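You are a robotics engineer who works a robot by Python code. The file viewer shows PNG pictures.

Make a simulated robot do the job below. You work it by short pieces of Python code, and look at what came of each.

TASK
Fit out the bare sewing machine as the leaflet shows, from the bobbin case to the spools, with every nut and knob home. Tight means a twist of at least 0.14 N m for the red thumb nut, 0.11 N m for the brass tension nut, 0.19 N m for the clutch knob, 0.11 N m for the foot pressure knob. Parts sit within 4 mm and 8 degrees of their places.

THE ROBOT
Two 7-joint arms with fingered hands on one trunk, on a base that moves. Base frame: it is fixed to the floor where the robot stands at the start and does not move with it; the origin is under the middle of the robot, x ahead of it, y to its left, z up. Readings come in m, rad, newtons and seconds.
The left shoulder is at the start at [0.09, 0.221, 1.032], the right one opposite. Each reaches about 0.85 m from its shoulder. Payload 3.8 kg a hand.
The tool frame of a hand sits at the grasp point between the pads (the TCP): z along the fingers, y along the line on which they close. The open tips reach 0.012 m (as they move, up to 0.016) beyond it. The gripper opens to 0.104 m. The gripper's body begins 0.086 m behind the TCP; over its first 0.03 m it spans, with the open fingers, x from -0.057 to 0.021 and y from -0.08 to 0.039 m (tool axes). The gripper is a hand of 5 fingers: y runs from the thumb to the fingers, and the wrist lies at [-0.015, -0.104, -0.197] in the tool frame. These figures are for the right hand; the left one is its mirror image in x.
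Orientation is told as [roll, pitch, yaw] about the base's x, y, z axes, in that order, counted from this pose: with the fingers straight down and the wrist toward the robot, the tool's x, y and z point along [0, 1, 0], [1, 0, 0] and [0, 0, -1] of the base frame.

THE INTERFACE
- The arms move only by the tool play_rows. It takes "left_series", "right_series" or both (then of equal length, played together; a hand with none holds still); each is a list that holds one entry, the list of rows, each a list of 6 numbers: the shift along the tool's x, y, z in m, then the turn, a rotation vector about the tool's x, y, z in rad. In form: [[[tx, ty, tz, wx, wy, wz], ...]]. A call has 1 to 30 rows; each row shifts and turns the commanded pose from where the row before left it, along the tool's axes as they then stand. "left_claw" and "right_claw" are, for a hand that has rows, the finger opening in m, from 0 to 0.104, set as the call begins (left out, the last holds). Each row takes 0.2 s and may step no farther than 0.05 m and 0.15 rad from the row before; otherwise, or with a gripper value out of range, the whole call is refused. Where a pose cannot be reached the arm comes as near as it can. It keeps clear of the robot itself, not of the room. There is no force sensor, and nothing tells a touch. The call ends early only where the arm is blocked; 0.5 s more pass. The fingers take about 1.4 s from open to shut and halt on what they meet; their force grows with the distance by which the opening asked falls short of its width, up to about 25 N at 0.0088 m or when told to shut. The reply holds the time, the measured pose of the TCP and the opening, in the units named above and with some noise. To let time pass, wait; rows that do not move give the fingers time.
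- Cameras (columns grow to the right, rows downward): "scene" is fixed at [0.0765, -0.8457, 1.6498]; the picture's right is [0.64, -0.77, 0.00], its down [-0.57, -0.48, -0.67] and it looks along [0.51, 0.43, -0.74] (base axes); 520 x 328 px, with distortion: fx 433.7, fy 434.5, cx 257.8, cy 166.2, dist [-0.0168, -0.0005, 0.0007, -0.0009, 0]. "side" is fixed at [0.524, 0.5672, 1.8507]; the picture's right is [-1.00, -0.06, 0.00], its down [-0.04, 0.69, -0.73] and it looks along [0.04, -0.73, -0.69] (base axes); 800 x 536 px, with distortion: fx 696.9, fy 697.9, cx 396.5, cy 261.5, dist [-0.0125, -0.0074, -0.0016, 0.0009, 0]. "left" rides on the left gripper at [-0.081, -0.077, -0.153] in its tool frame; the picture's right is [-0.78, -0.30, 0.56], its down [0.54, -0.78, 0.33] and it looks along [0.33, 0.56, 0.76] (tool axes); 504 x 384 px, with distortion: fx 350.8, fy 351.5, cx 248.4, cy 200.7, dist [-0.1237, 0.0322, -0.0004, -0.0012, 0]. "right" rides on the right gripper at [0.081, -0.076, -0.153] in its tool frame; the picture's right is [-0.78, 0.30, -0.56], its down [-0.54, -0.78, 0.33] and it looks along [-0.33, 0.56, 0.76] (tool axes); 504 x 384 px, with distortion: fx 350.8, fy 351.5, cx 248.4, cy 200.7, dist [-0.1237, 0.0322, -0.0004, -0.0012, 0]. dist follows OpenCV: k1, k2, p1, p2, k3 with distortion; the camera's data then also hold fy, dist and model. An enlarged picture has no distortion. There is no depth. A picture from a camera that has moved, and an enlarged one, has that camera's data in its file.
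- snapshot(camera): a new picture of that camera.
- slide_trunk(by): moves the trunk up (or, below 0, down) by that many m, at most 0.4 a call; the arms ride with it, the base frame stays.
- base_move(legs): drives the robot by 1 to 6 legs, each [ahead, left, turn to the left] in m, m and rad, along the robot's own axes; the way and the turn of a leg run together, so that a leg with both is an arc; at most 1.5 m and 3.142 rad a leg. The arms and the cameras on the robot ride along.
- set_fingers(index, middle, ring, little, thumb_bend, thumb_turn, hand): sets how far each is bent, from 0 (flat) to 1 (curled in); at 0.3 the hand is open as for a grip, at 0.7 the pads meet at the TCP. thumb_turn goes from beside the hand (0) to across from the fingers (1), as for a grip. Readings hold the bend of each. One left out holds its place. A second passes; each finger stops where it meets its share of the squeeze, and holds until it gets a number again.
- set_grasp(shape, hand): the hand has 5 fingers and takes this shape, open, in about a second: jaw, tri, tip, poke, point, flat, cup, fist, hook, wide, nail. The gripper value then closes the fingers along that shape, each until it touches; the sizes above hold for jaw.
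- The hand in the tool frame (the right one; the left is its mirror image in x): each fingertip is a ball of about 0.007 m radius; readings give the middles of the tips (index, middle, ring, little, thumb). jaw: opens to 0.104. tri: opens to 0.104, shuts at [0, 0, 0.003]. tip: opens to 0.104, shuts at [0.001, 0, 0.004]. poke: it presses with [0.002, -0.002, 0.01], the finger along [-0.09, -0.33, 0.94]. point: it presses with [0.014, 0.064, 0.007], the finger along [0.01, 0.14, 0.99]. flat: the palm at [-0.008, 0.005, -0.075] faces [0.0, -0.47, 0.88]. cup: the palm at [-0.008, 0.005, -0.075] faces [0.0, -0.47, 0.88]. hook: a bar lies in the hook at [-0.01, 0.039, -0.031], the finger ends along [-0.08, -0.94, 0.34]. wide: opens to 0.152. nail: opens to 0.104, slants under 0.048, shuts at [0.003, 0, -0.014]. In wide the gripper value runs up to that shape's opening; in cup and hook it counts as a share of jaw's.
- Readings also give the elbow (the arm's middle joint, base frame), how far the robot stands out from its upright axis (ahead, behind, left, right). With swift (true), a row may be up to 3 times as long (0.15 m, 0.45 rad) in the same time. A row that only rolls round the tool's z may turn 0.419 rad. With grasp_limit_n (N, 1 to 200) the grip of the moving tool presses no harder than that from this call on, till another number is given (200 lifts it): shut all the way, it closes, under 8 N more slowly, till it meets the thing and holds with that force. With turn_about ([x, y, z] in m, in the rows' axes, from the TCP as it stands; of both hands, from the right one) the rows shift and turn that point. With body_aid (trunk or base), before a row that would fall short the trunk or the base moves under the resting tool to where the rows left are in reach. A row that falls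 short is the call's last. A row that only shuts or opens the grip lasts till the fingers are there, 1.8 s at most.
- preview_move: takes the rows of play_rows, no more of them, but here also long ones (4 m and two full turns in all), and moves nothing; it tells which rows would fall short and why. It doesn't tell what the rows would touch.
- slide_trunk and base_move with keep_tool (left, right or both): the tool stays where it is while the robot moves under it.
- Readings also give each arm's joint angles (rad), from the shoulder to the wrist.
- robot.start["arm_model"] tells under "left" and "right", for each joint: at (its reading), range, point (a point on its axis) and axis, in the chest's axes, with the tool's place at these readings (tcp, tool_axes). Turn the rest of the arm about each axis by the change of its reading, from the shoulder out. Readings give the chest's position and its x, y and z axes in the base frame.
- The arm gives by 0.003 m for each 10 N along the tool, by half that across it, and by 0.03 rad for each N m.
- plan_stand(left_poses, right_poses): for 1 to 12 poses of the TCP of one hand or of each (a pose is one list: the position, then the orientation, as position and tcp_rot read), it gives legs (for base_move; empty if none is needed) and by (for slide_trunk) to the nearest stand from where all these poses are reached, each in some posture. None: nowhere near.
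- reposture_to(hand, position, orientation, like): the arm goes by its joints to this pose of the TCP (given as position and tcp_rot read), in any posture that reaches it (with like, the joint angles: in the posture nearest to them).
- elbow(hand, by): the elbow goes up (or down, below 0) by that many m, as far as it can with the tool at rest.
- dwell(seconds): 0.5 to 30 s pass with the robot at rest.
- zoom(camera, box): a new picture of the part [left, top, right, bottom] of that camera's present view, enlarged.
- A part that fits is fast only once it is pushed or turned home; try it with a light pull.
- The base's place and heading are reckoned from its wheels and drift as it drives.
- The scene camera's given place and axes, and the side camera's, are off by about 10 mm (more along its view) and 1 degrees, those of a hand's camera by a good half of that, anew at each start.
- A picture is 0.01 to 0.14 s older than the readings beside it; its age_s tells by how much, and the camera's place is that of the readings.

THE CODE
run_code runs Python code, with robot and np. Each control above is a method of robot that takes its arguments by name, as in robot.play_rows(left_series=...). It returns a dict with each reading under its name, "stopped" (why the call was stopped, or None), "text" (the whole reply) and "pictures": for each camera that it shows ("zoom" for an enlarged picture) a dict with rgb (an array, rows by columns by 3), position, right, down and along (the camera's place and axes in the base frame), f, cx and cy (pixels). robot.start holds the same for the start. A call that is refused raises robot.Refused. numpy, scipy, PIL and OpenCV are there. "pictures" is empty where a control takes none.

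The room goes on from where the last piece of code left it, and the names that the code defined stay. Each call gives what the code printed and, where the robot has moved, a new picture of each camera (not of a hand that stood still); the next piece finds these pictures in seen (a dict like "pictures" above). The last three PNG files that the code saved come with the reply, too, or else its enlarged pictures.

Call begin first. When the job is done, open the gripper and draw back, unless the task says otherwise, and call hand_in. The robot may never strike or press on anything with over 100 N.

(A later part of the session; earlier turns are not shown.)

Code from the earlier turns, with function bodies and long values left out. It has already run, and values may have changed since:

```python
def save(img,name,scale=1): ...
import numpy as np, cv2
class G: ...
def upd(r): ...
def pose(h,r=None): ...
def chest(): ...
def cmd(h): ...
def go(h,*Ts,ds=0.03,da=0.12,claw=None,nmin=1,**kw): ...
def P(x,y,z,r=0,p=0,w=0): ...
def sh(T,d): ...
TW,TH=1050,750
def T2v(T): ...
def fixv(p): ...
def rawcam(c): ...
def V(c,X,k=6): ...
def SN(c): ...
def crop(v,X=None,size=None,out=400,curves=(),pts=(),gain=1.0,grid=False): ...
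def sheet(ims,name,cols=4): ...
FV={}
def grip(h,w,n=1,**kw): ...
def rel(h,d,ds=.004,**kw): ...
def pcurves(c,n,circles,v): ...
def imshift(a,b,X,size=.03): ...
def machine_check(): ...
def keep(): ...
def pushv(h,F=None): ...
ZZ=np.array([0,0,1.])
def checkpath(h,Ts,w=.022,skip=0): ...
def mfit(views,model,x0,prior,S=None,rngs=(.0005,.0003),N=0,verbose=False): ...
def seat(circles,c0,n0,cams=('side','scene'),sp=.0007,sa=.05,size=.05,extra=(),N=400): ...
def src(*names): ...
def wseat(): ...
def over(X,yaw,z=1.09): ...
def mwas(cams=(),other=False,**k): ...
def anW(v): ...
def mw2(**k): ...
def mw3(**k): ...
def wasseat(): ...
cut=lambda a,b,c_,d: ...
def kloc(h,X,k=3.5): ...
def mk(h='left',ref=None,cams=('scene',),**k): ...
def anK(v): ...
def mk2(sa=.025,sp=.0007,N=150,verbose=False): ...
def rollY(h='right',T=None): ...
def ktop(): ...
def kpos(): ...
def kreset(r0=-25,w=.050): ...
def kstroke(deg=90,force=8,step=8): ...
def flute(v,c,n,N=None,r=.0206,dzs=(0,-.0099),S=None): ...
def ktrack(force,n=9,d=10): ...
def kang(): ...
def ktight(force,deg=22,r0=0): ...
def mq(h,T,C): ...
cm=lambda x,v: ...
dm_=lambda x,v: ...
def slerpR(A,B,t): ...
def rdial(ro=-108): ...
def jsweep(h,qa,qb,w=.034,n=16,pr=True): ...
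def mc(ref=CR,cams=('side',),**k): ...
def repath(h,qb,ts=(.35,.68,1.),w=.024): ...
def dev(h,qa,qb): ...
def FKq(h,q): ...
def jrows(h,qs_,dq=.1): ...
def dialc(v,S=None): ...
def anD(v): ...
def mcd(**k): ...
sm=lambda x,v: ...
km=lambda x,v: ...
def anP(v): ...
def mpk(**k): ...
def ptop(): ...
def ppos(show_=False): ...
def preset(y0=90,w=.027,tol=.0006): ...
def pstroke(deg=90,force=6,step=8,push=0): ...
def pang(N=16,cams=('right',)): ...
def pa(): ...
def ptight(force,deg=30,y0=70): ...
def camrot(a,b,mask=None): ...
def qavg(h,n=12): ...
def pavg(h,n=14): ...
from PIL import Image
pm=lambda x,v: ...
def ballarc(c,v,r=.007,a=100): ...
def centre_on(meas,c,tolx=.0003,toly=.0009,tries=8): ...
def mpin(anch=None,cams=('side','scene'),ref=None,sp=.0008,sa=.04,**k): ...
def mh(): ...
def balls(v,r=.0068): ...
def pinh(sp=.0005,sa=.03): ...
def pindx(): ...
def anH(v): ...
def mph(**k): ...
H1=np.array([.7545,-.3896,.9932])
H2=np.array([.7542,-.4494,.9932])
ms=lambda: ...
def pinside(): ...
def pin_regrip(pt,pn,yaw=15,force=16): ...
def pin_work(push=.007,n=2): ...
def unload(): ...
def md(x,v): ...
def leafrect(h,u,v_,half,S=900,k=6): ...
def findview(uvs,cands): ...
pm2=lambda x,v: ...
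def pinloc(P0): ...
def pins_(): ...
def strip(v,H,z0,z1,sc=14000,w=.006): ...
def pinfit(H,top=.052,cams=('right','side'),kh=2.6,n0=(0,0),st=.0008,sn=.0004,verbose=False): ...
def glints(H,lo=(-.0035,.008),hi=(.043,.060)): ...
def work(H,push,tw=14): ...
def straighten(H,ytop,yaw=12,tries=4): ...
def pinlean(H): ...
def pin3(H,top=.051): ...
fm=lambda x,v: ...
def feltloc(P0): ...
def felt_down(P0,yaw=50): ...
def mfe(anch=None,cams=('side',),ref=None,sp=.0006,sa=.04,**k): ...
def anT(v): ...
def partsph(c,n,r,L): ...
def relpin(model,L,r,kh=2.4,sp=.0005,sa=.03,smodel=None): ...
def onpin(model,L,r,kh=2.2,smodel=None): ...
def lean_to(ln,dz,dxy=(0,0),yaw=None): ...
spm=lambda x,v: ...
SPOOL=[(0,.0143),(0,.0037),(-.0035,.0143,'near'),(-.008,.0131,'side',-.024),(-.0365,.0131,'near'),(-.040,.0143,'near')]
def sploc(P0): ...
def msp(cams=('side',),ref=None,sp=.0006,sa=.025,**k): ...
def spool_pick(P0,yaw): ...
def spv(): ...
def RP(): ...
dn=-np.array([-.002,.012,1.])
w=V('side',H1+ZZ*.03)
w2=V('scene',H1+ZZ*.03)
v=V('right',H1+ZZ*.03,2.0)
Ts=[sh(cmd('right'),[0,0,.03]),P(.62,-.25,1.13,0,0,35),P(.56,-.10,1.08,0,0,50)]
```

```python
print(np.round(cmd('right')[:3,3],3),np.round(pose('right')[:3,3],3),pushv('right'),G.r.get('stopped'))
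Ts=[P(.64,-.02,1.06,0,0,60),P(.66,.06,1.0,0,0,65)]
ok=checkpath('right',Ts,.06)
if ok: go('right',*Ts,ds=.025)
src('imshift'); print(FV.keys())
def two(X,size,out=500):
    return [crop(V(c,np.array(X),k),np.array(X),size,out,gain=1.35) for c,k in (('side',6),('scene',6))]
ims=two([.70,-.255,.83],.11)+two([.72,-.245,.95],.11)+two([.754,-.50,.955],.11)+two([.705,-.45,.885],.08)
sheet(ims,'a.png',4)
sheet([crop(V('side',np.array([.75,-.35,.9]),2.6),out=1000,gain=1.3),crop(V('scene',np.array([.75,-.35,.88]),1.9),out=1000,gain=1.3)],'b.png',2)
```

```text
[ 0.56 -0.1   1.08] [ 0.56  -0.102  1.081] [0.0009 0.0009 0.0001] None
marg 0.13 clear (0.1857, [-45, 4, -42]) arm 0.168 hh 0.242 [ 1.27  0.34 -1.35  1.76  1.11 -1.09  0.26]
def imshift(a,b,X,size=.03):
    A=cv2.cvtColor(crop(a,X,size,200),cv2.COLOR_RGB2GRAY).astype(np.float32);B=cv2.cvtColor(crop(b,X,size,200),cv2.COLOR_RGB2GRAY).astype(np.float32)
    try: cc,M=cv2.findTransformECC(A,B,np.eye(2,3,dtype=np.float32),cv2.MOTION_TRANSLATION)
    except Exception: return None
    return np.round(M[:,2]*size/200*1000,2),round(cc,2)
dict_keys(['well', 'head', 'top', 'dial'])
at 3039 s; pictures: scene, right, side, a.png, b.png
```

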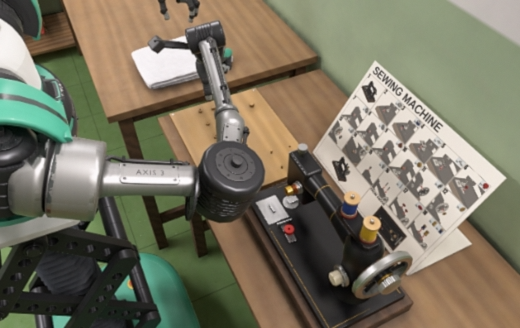

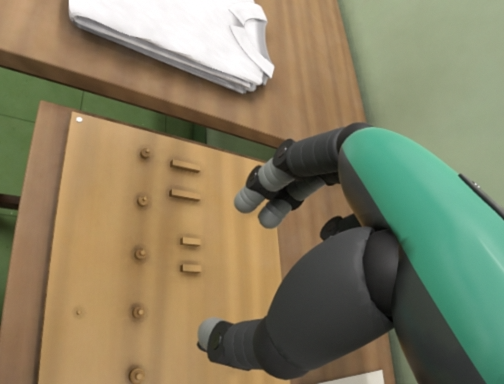

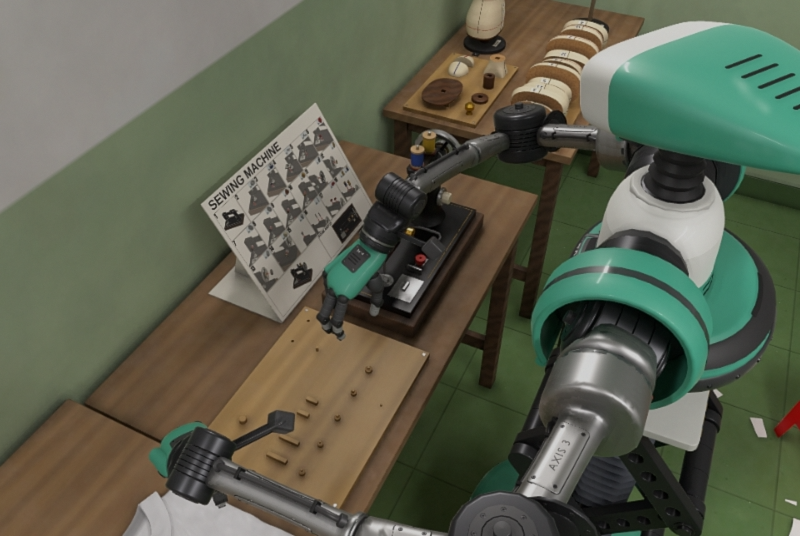

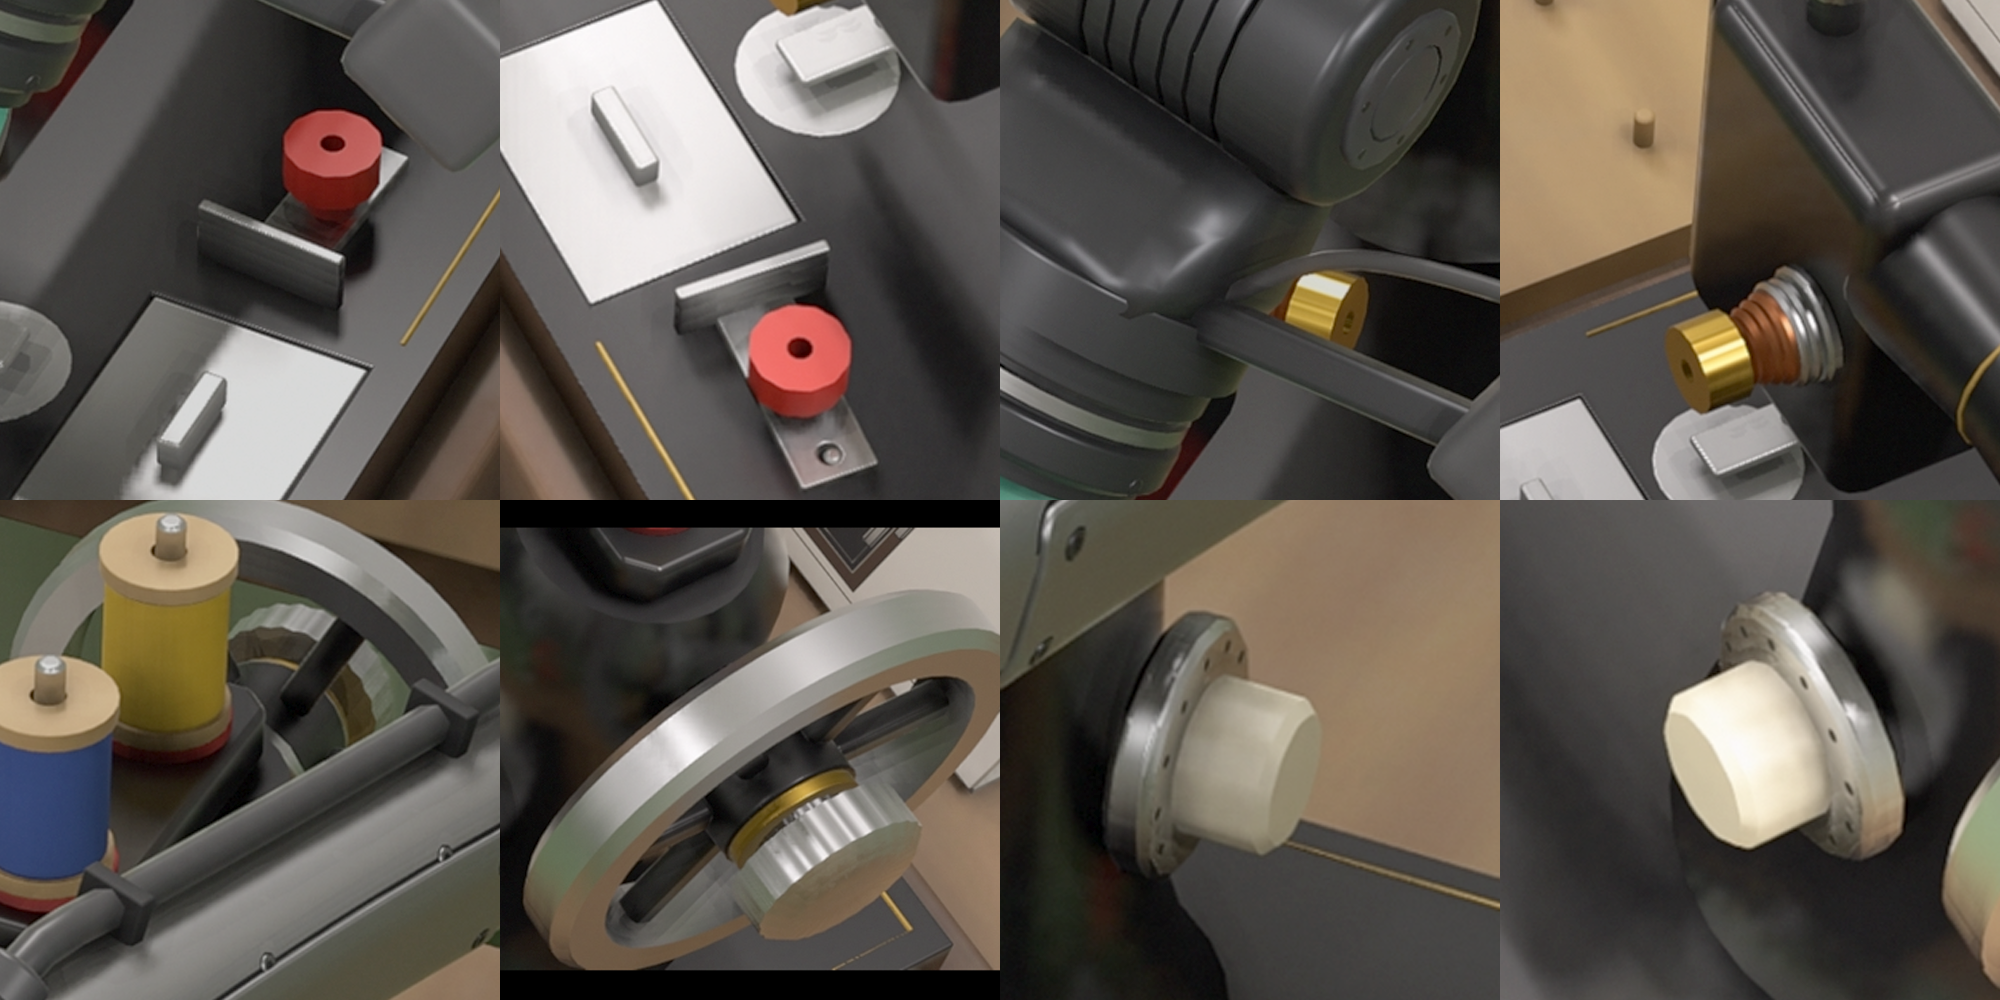

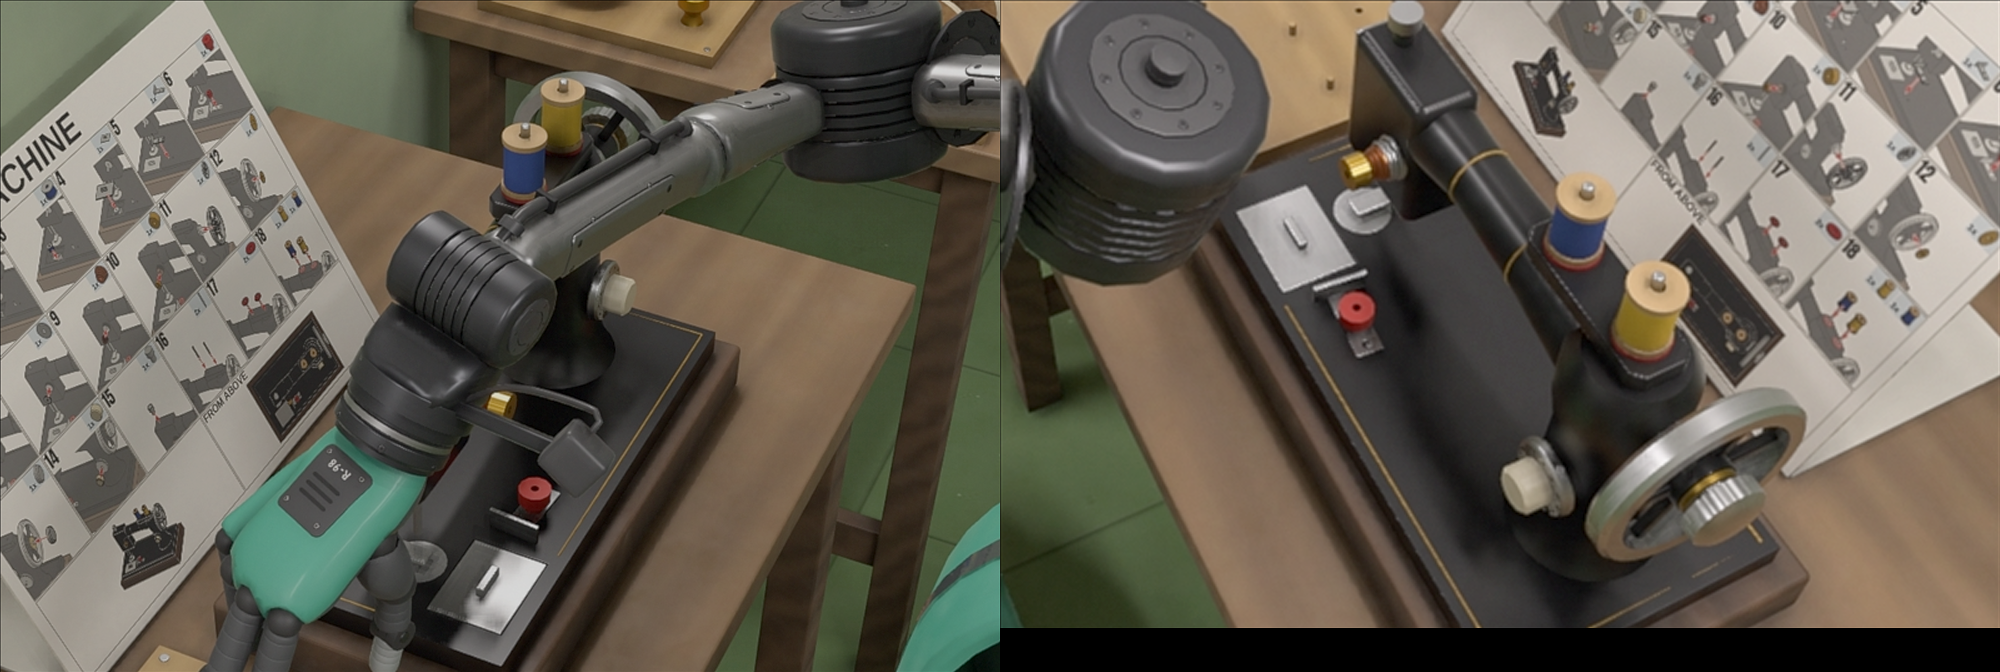

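```python
for Ts in ([P(.66,-.02,1.06,0,0,60),P(.66,-.25,1.125,0,0,40),P(.62,-.50,1.125,0,0,15),P(.58,-.62,1.10,0,0,0)],):
    ok=checkpath('right',Ts,.06)
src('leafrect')
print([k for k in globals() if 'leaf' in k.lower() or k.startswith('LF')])
```

```text
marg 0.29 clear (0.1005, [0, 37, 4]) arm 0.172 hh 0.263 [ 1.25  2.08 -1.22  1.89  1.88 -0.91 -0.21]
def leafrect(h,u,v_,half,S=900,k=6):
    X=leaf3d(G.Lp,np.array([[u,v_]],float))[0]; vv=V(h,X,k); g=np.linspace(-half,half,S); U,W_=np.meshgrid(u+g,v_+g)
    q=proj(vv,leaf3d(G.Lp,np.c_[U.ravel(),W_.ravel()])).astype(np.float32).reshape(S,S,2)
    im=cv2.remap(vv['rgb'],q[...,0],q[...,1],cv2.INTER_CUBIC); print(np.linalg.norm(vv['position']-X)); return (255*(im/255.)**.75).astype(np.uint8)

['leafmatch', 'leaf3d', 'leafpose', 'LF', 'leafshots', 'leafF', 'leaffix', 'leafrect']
at 3039 s; pictures: none, as the robot has not moved
```

```python
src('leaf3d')
go('right',*Ts[:2],ds=.025)
try:
    a=leafrect('right',610,1220,70,S=700); b=leafrect('side',610,1220,70,S=700)
except Exception as e: print(e); a=b=np.zeros((700,700,3),np.uint8)
go('right',*Ts[2:],ds=.025)
sheet([a,b],'a.png',2)
w=V('side',(H1+H2)/2+ZZ*.03)
sheet([crop(V('side',np.array([.75,-.35,.9]),2.4),out=1100,gain=1.3),crop(w,(H1+H2)/2+ZZ*.03,.11,736,gain=1.3)],'b.png',2)
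```

```text
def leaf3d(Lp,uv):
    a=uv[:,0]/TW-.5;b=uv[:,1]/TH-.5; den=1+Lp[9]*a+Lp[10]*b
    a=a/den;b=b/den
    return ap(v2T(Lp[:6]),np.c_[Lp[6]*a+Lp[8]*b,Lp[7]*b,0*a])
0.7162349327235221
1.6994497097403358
at 3046 s; pictures: scene, right, side, a.png
```

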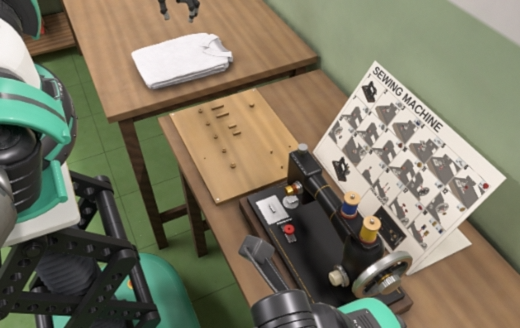

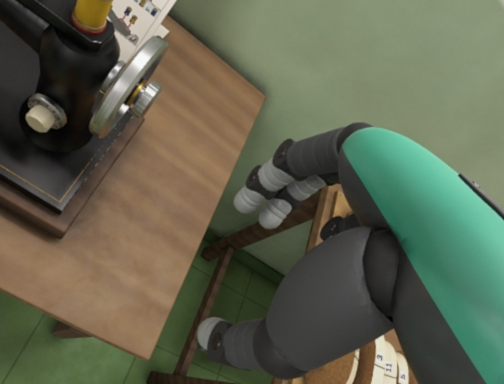

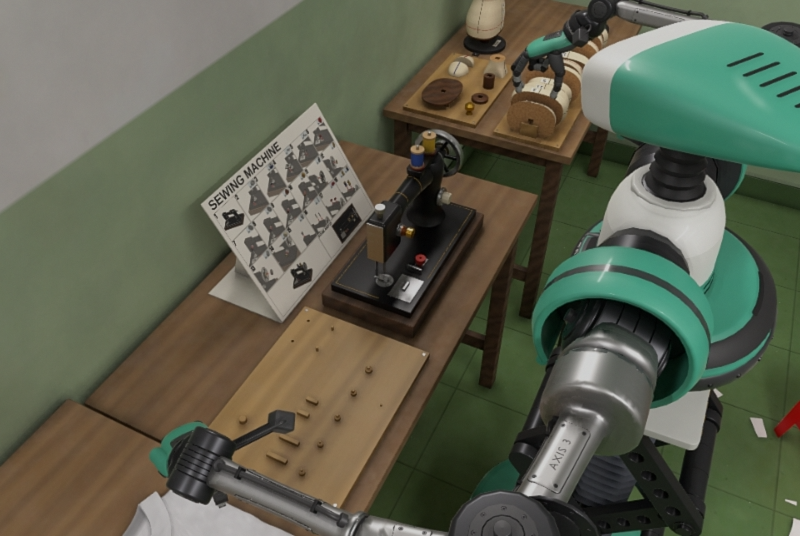

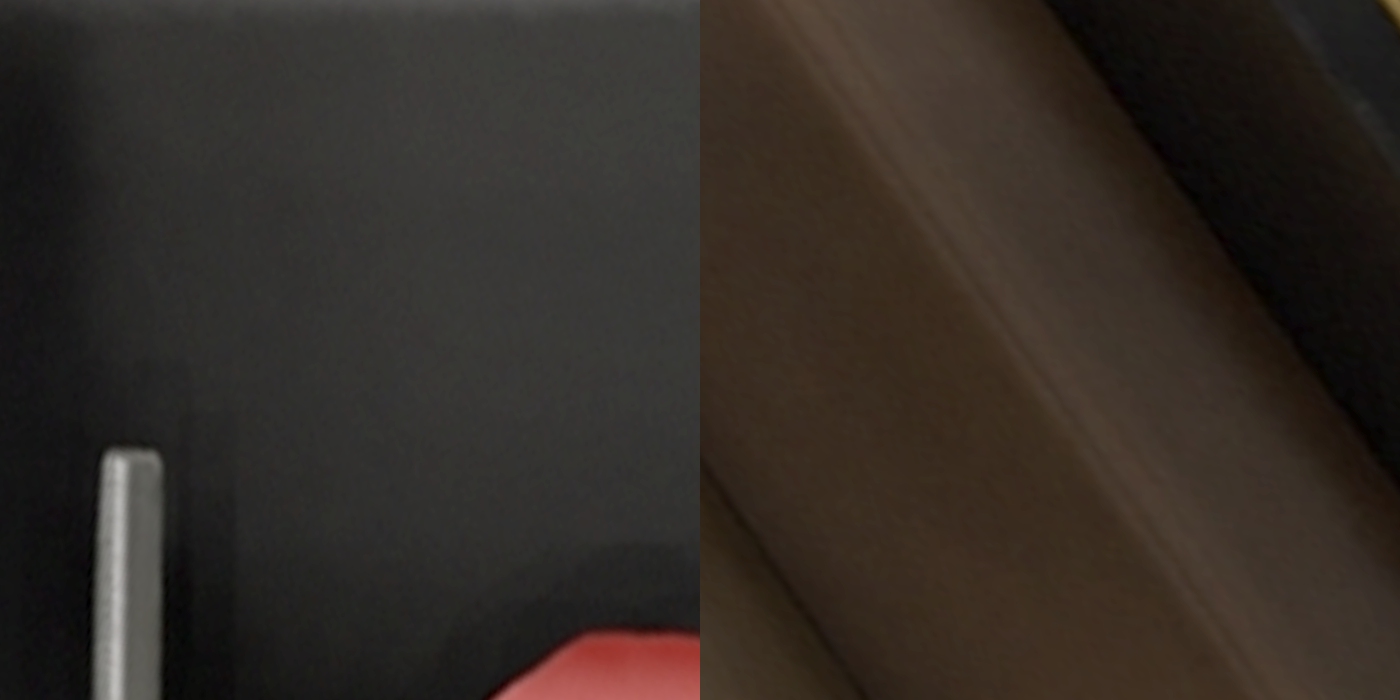

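```python
print(TW,TH); s=TW/2100
a=leafrect('side',610*s,1220*s,70*s,S=640)
Lf=np.array(Image.open('/workdir/runs/start0/leaflet.png').convert('RGB'))
b=cv2.resize(Lf[1150:1290,540:680],(640,640),interpolation=cv2.INTER_CUBIC); b=(255*(b/255.)**.75).astype(np.uint8)
c=leafrect('scene',1900*s,1020*s,110*s,S=640)
sheet([a,b,c],'a.png',3)
for nm,H,circles in (('blue',H1,SPOOL),('yellow',H2,[SPOOL[0]]+SPOOL[2:])):
    x,n,_=seat([SPOOL[0]]+SPOOL[2:],H+ZZ*.043,ZZ,sp=.0005,sa=.02,N=200); print(nm,np.round((x-H)*1000,1))
    vs=[V(c_,H+[0,0,.045]) for c_ in ('side','scene')]
    md=lambda x,v:pcurves(x[:3],ZZ,[(0,.0021),(-.001,.0031,'far'),(-.002,.0032,'side',-.004)],v)
    t=mfit(vs,md,H+[-.0005,.001,.051],[.0006]*3,None,N=300); print('  pin top',np.round((t-H)*1000,1))
for nm,X in (('base corner',[.64,-.152,.80]),('head',[.733,-.197,.98]),('foot',[.755,-.217,.822])):
    print(nm,[imshift(FV['well' if nm!='head' else 'head'][i],V(c_,np.array(X)),np.array(X)) for i,c_ in enumerate(('side','scene'))])
w=V('side',(H1+H2)/2+ZZ*.03)
sheet([crop(V('side',np.array([.75,-.35,.9]),2.4),out=990,gain=1.3),crop(V('scene',np.array([.75,-.35,.88]),1.9),out=990,gain=1.3)],'b.png',2)
S0=robot.start['pictures']; n1=robot.snapshot(camera='side')['pictures']['side']['rgb']
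sheet([S0['side']['rgb'],n1],'c.png',2)
```

```text
1050 750
1.5258127761765334
1.0191248188887987
seat [-0.35  0.53 -0.01] n [-0.008 -0.     1.   ] tilt 0.4
blue [-0.3  0.5 43. ]
  pin top [-0.4  0.4 51.1]
seat [-0.43  1.01 -0.12] n [-0.011  0.003  1.   ] tilt 0.6
yellow [-0.4  1.  42.9]
  pin top [-0.9  1.8 51.1]
base corner [(array([-7.35, 11.05], dtype=float32), 0.88), (array([ 0.06, -0.41], dtype=float32), 0.97)]
head [(array([0.1 , 0.18], dtype=float32), 0.81), (array([-0.01, -0.09], dtype=float32), 0.72)]
foot [(array([-0.03,  0.12], dtype=float32), 0.98), (array([0.18, 0.02], dtype=float32), 0.99)]
at 3046 s; pictures: a.png, b.png, c.png
```

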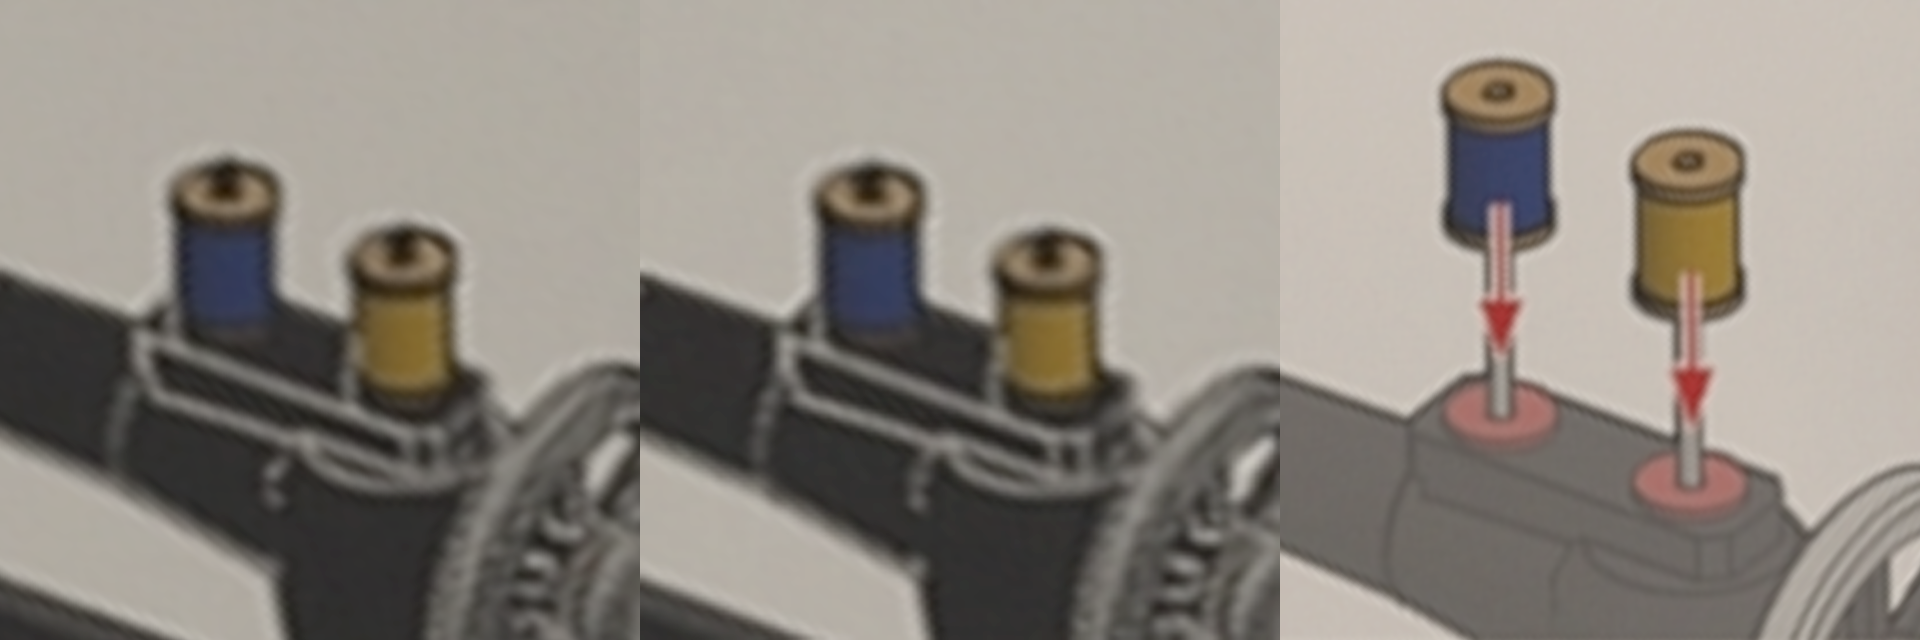

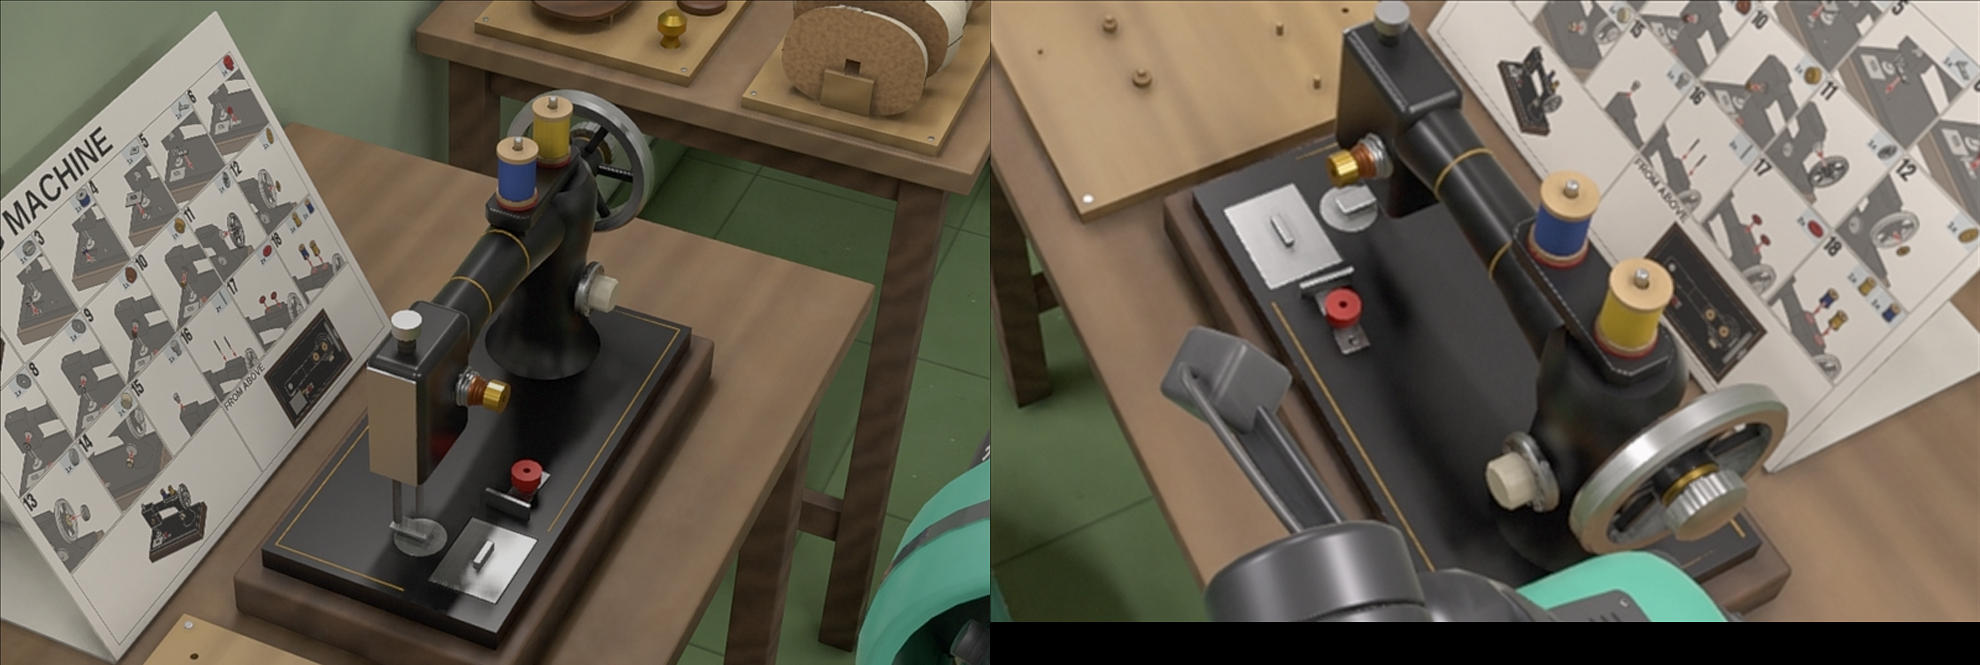

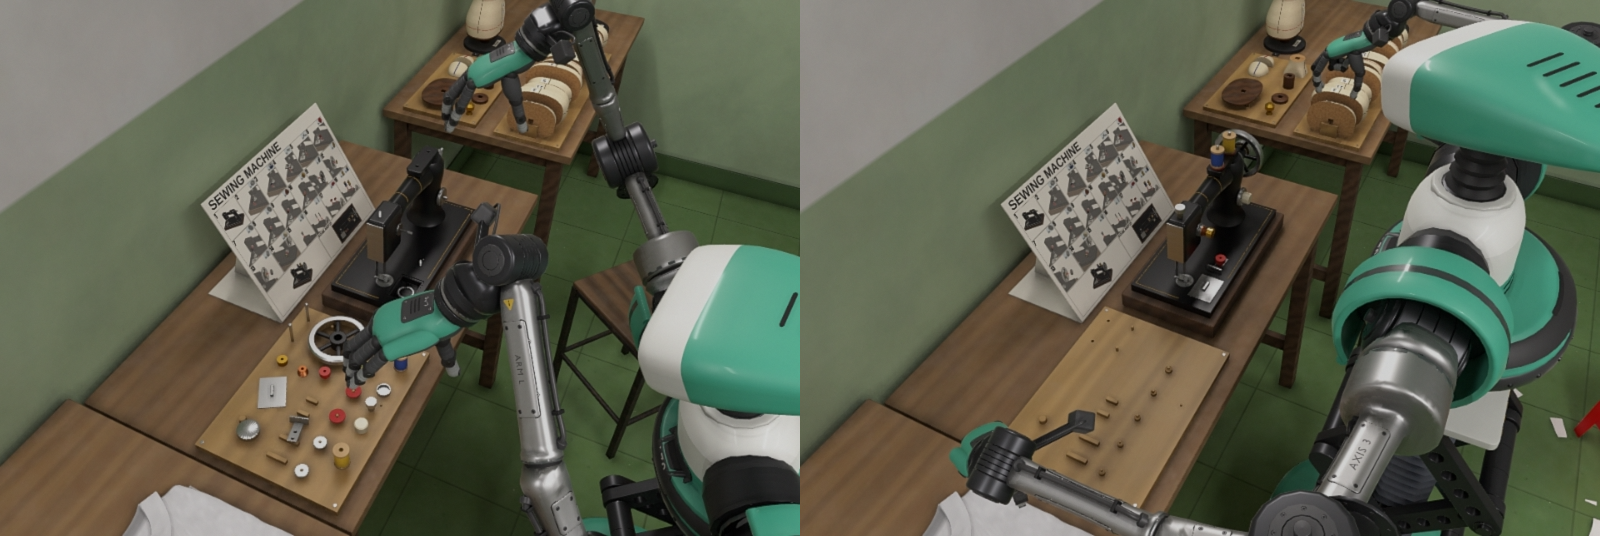

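```python
print(np.round(G.W,3)); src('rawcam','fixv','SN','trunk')
print([k for k in G.r if 'base' in k or 'chest' in k or 'out' in k]); 
for k in G.r:
    if 'base' in k or 'stands' in k or 'extent' in k: print(k,G.r[k])
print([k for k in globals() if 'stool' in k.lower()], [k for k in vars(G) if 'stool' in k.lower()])
v=rawcam('side'); v=fixv(dict(v)) if False else SN('side')
def ray(v,u,w,z):
    d=v['along']+v['right']*(u-v['cx'])/v['f']+v['down']*(w-v['cy'])/v['f']; return v['position']+d*(z-v['position'][2])/d[2]
for u,w,z in ((610,457,0),(555,368,0),(575,283,.46),(630,258,.46),(640,345,.46)): print(np.round(ray(v,u,w,z),3))
im=S0['side']['rgb'][200:500,500:800]; save(cv2.resize(im,None,fx=3,fy=3,interpolation=cv2.INTER_CUBIC),'a.png')
```

```text
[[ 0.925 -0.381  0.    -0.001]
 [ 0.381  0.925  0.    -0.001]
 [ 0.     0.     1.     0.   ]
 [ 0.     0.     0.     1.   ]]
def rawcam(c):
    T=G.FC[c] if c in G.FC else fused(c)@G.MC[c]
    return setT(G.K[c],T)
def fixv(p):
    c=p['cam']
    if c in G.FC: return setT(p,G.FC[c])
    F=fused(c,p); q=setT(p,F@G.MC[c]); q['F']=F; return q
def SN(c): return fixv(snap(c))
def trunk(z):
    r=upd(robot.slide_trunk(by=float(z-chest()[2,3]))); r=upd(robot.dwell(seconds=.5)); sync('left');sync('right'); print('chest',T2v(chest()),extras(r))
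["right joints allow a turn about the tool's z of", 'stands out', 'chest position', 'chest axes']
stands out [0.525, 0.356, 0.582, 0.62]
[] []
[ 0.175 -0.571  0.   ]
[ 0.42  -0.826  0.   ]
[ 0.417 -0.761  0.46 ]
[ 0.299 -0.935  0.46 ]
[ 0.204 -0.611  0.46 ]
at 3046 s; pictures: a.png
```

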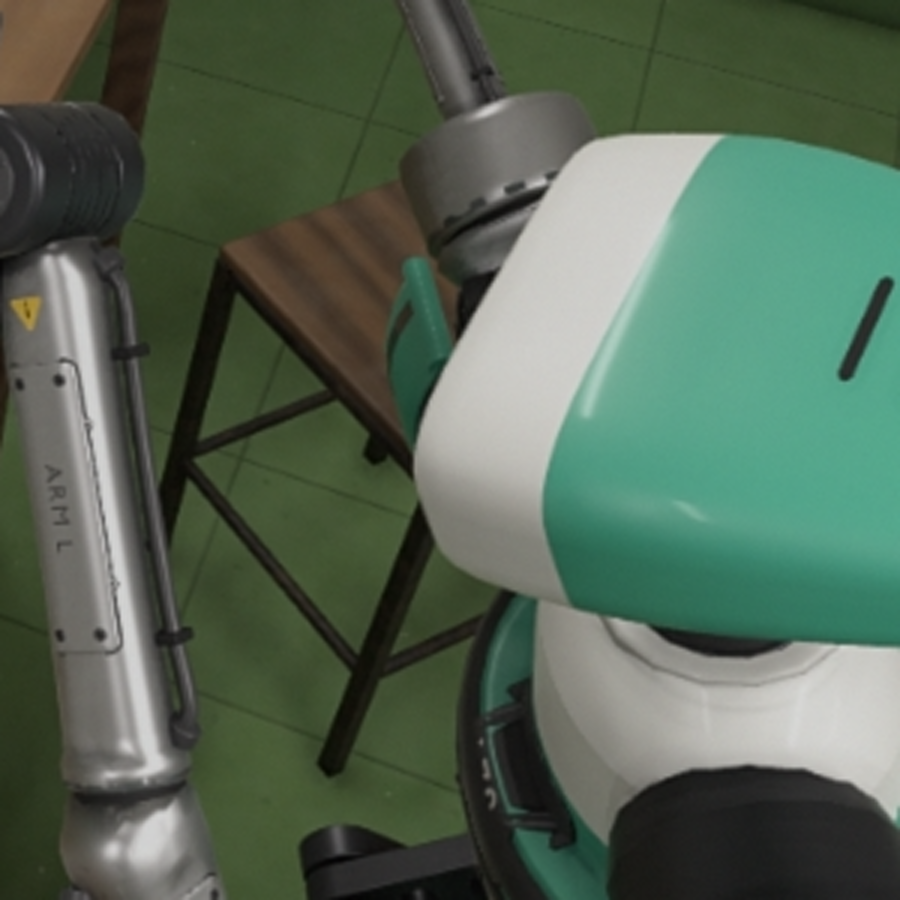

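```python
print(T2v(chest())); print('red thing',np.round(ray(v,778,435,0),2))
r=upd(robot.base_move(legs=[[-0.2,0.04,0]])); print(r['stopped'])
n1=robot.snapshot(camera='side')['pictures']['side']['rgb']
z=lambda im:cv2.resize(im[150:500,480:800],None,fx=2.8,fy=2.8,interpolation=cv2.INTER_CUBIC)
sheet([z(S0['side']['rgb']),z(n1)],'a.png',2)
```

```text
[ 0.225  -0.0636  1.2534 -0.      0.0472 -0.0011]
red thing [-0.27 -0.87  0.  ]
None
at 3048 s; pictures: scene, right, left, side, a.png
```

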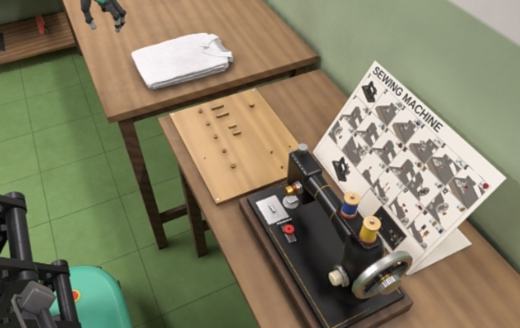

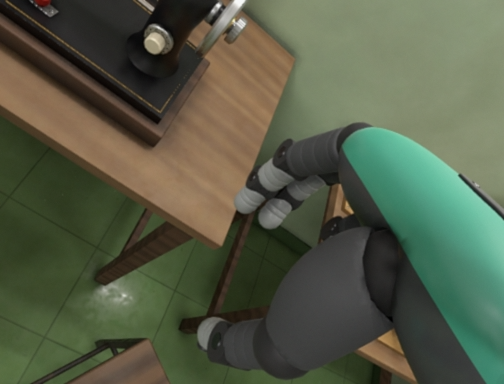

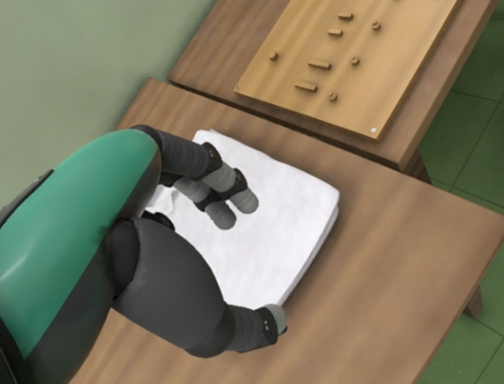

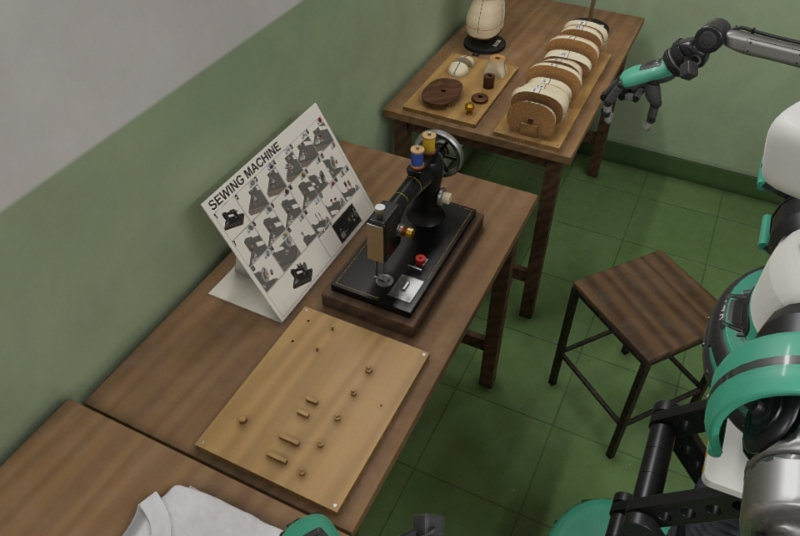

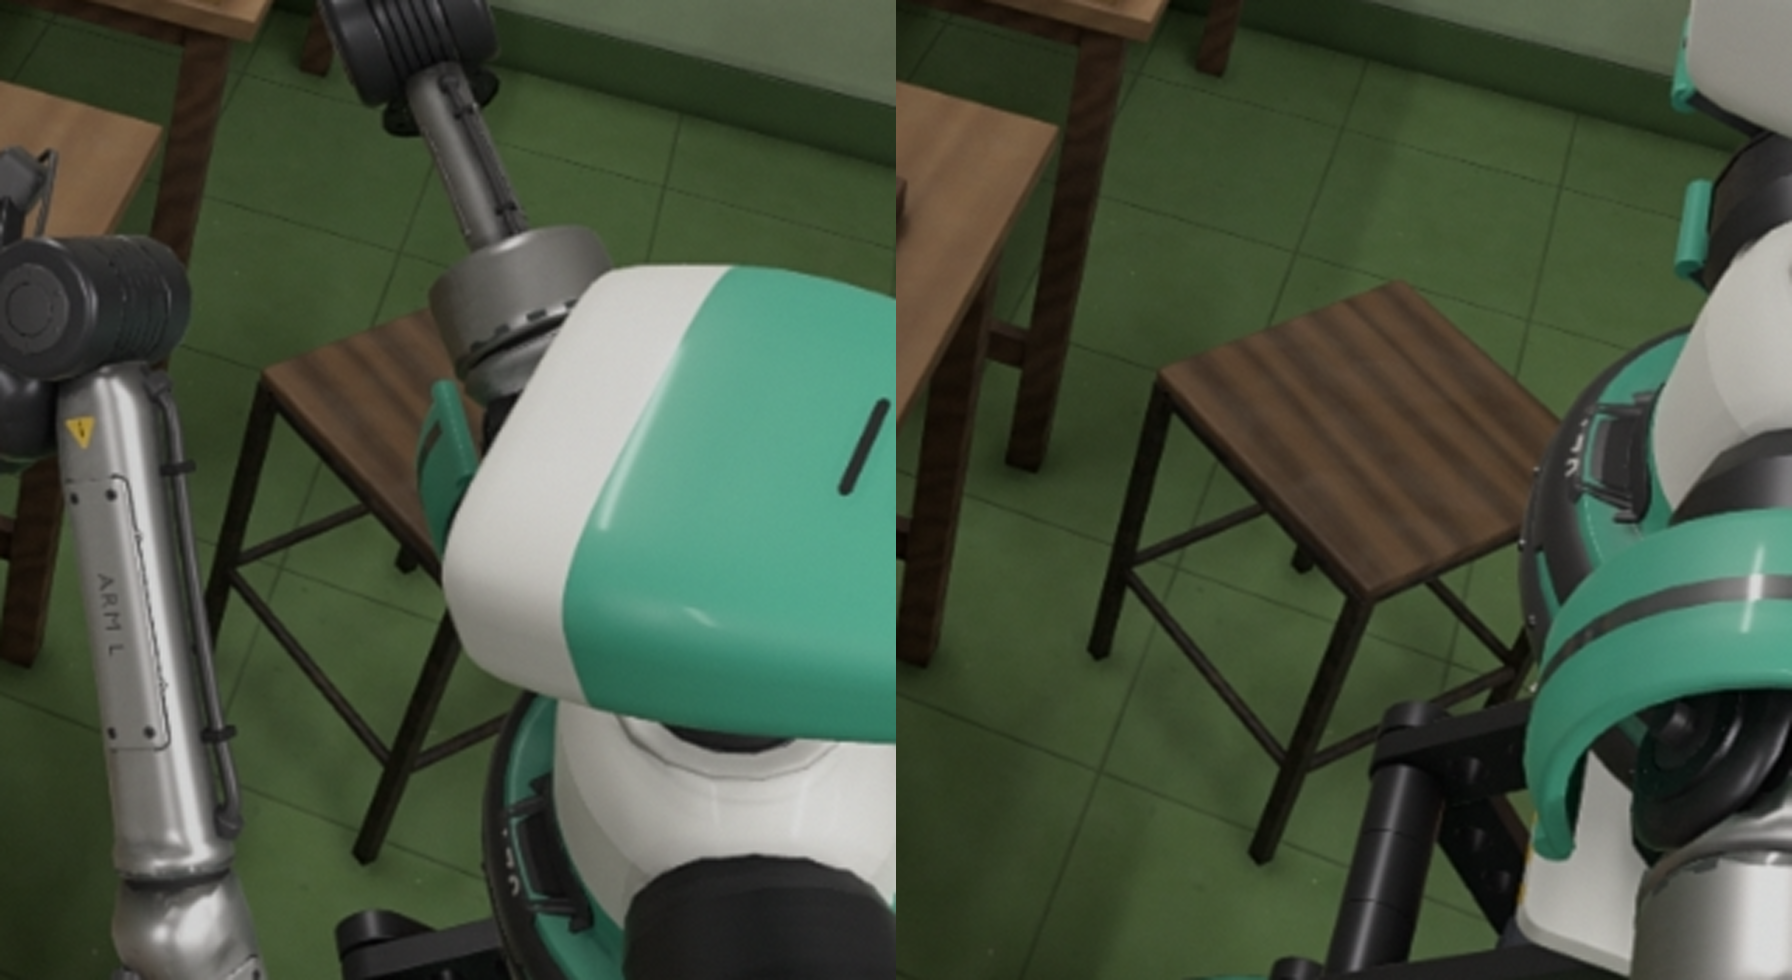

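```python
z6=[[[0,0,0,0,0,0]]*3]
r=robot.play_rows(left_series=z6,right_series=z6,left_claw=.1,right_claw=.1)
r=robot.dwell(seconds=5); print(r['left_grip_width'],r['right_grip_width'])
sheet([crop(V('side',np.array([.75,-.35,.9]),2.4),out=990,gain=1.3),crop(V('scene',np.array([.75,-.35,.88]),1.9),out=990,gain=1.3)],'b.png',2)
```

```text
0.0946 0.0966
at 3059 s; pictures: scene, right, left, side, b.png
```

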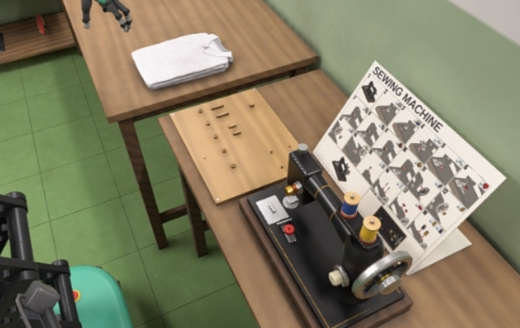

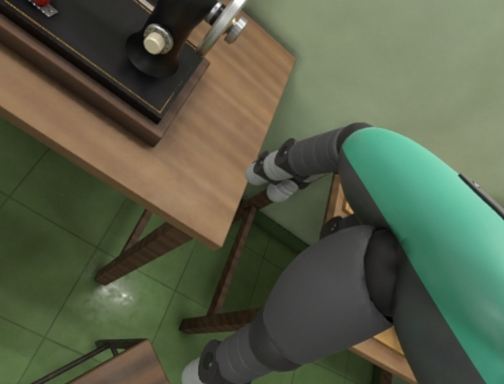

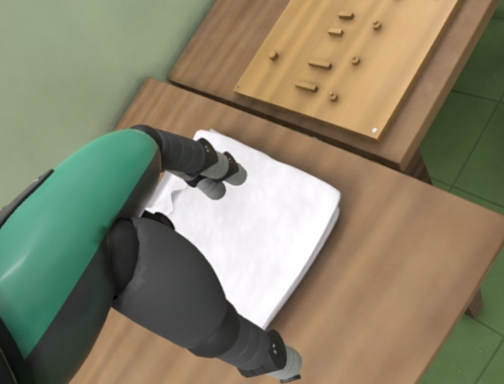

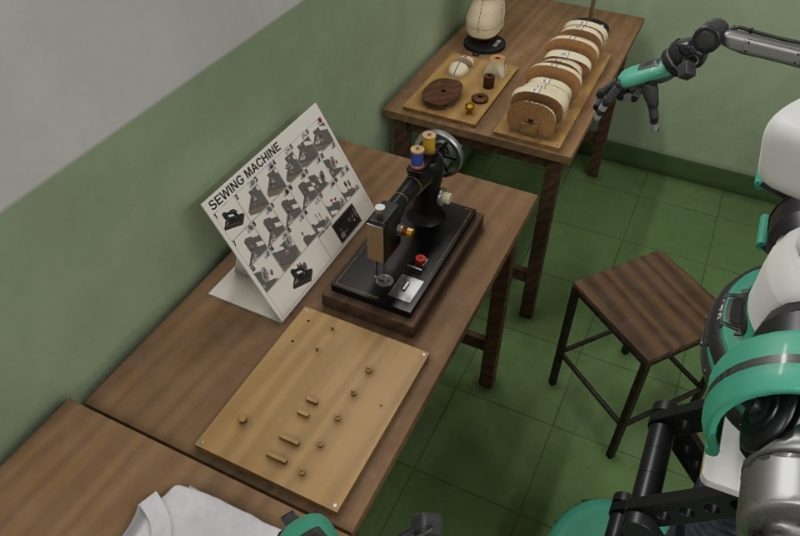

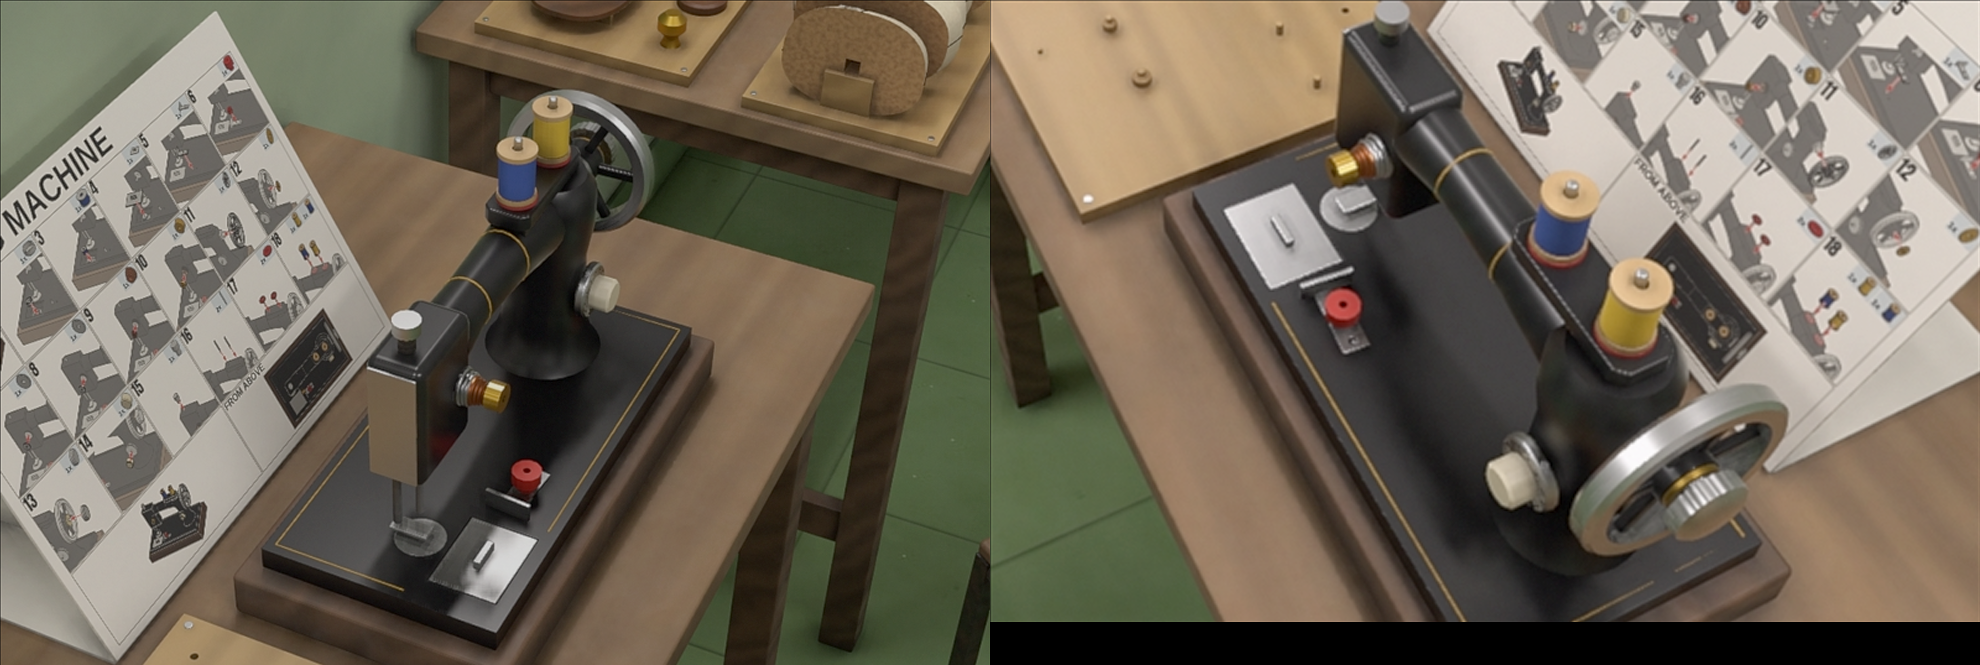

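Request:
hand_in()

```text
Handed in.
```

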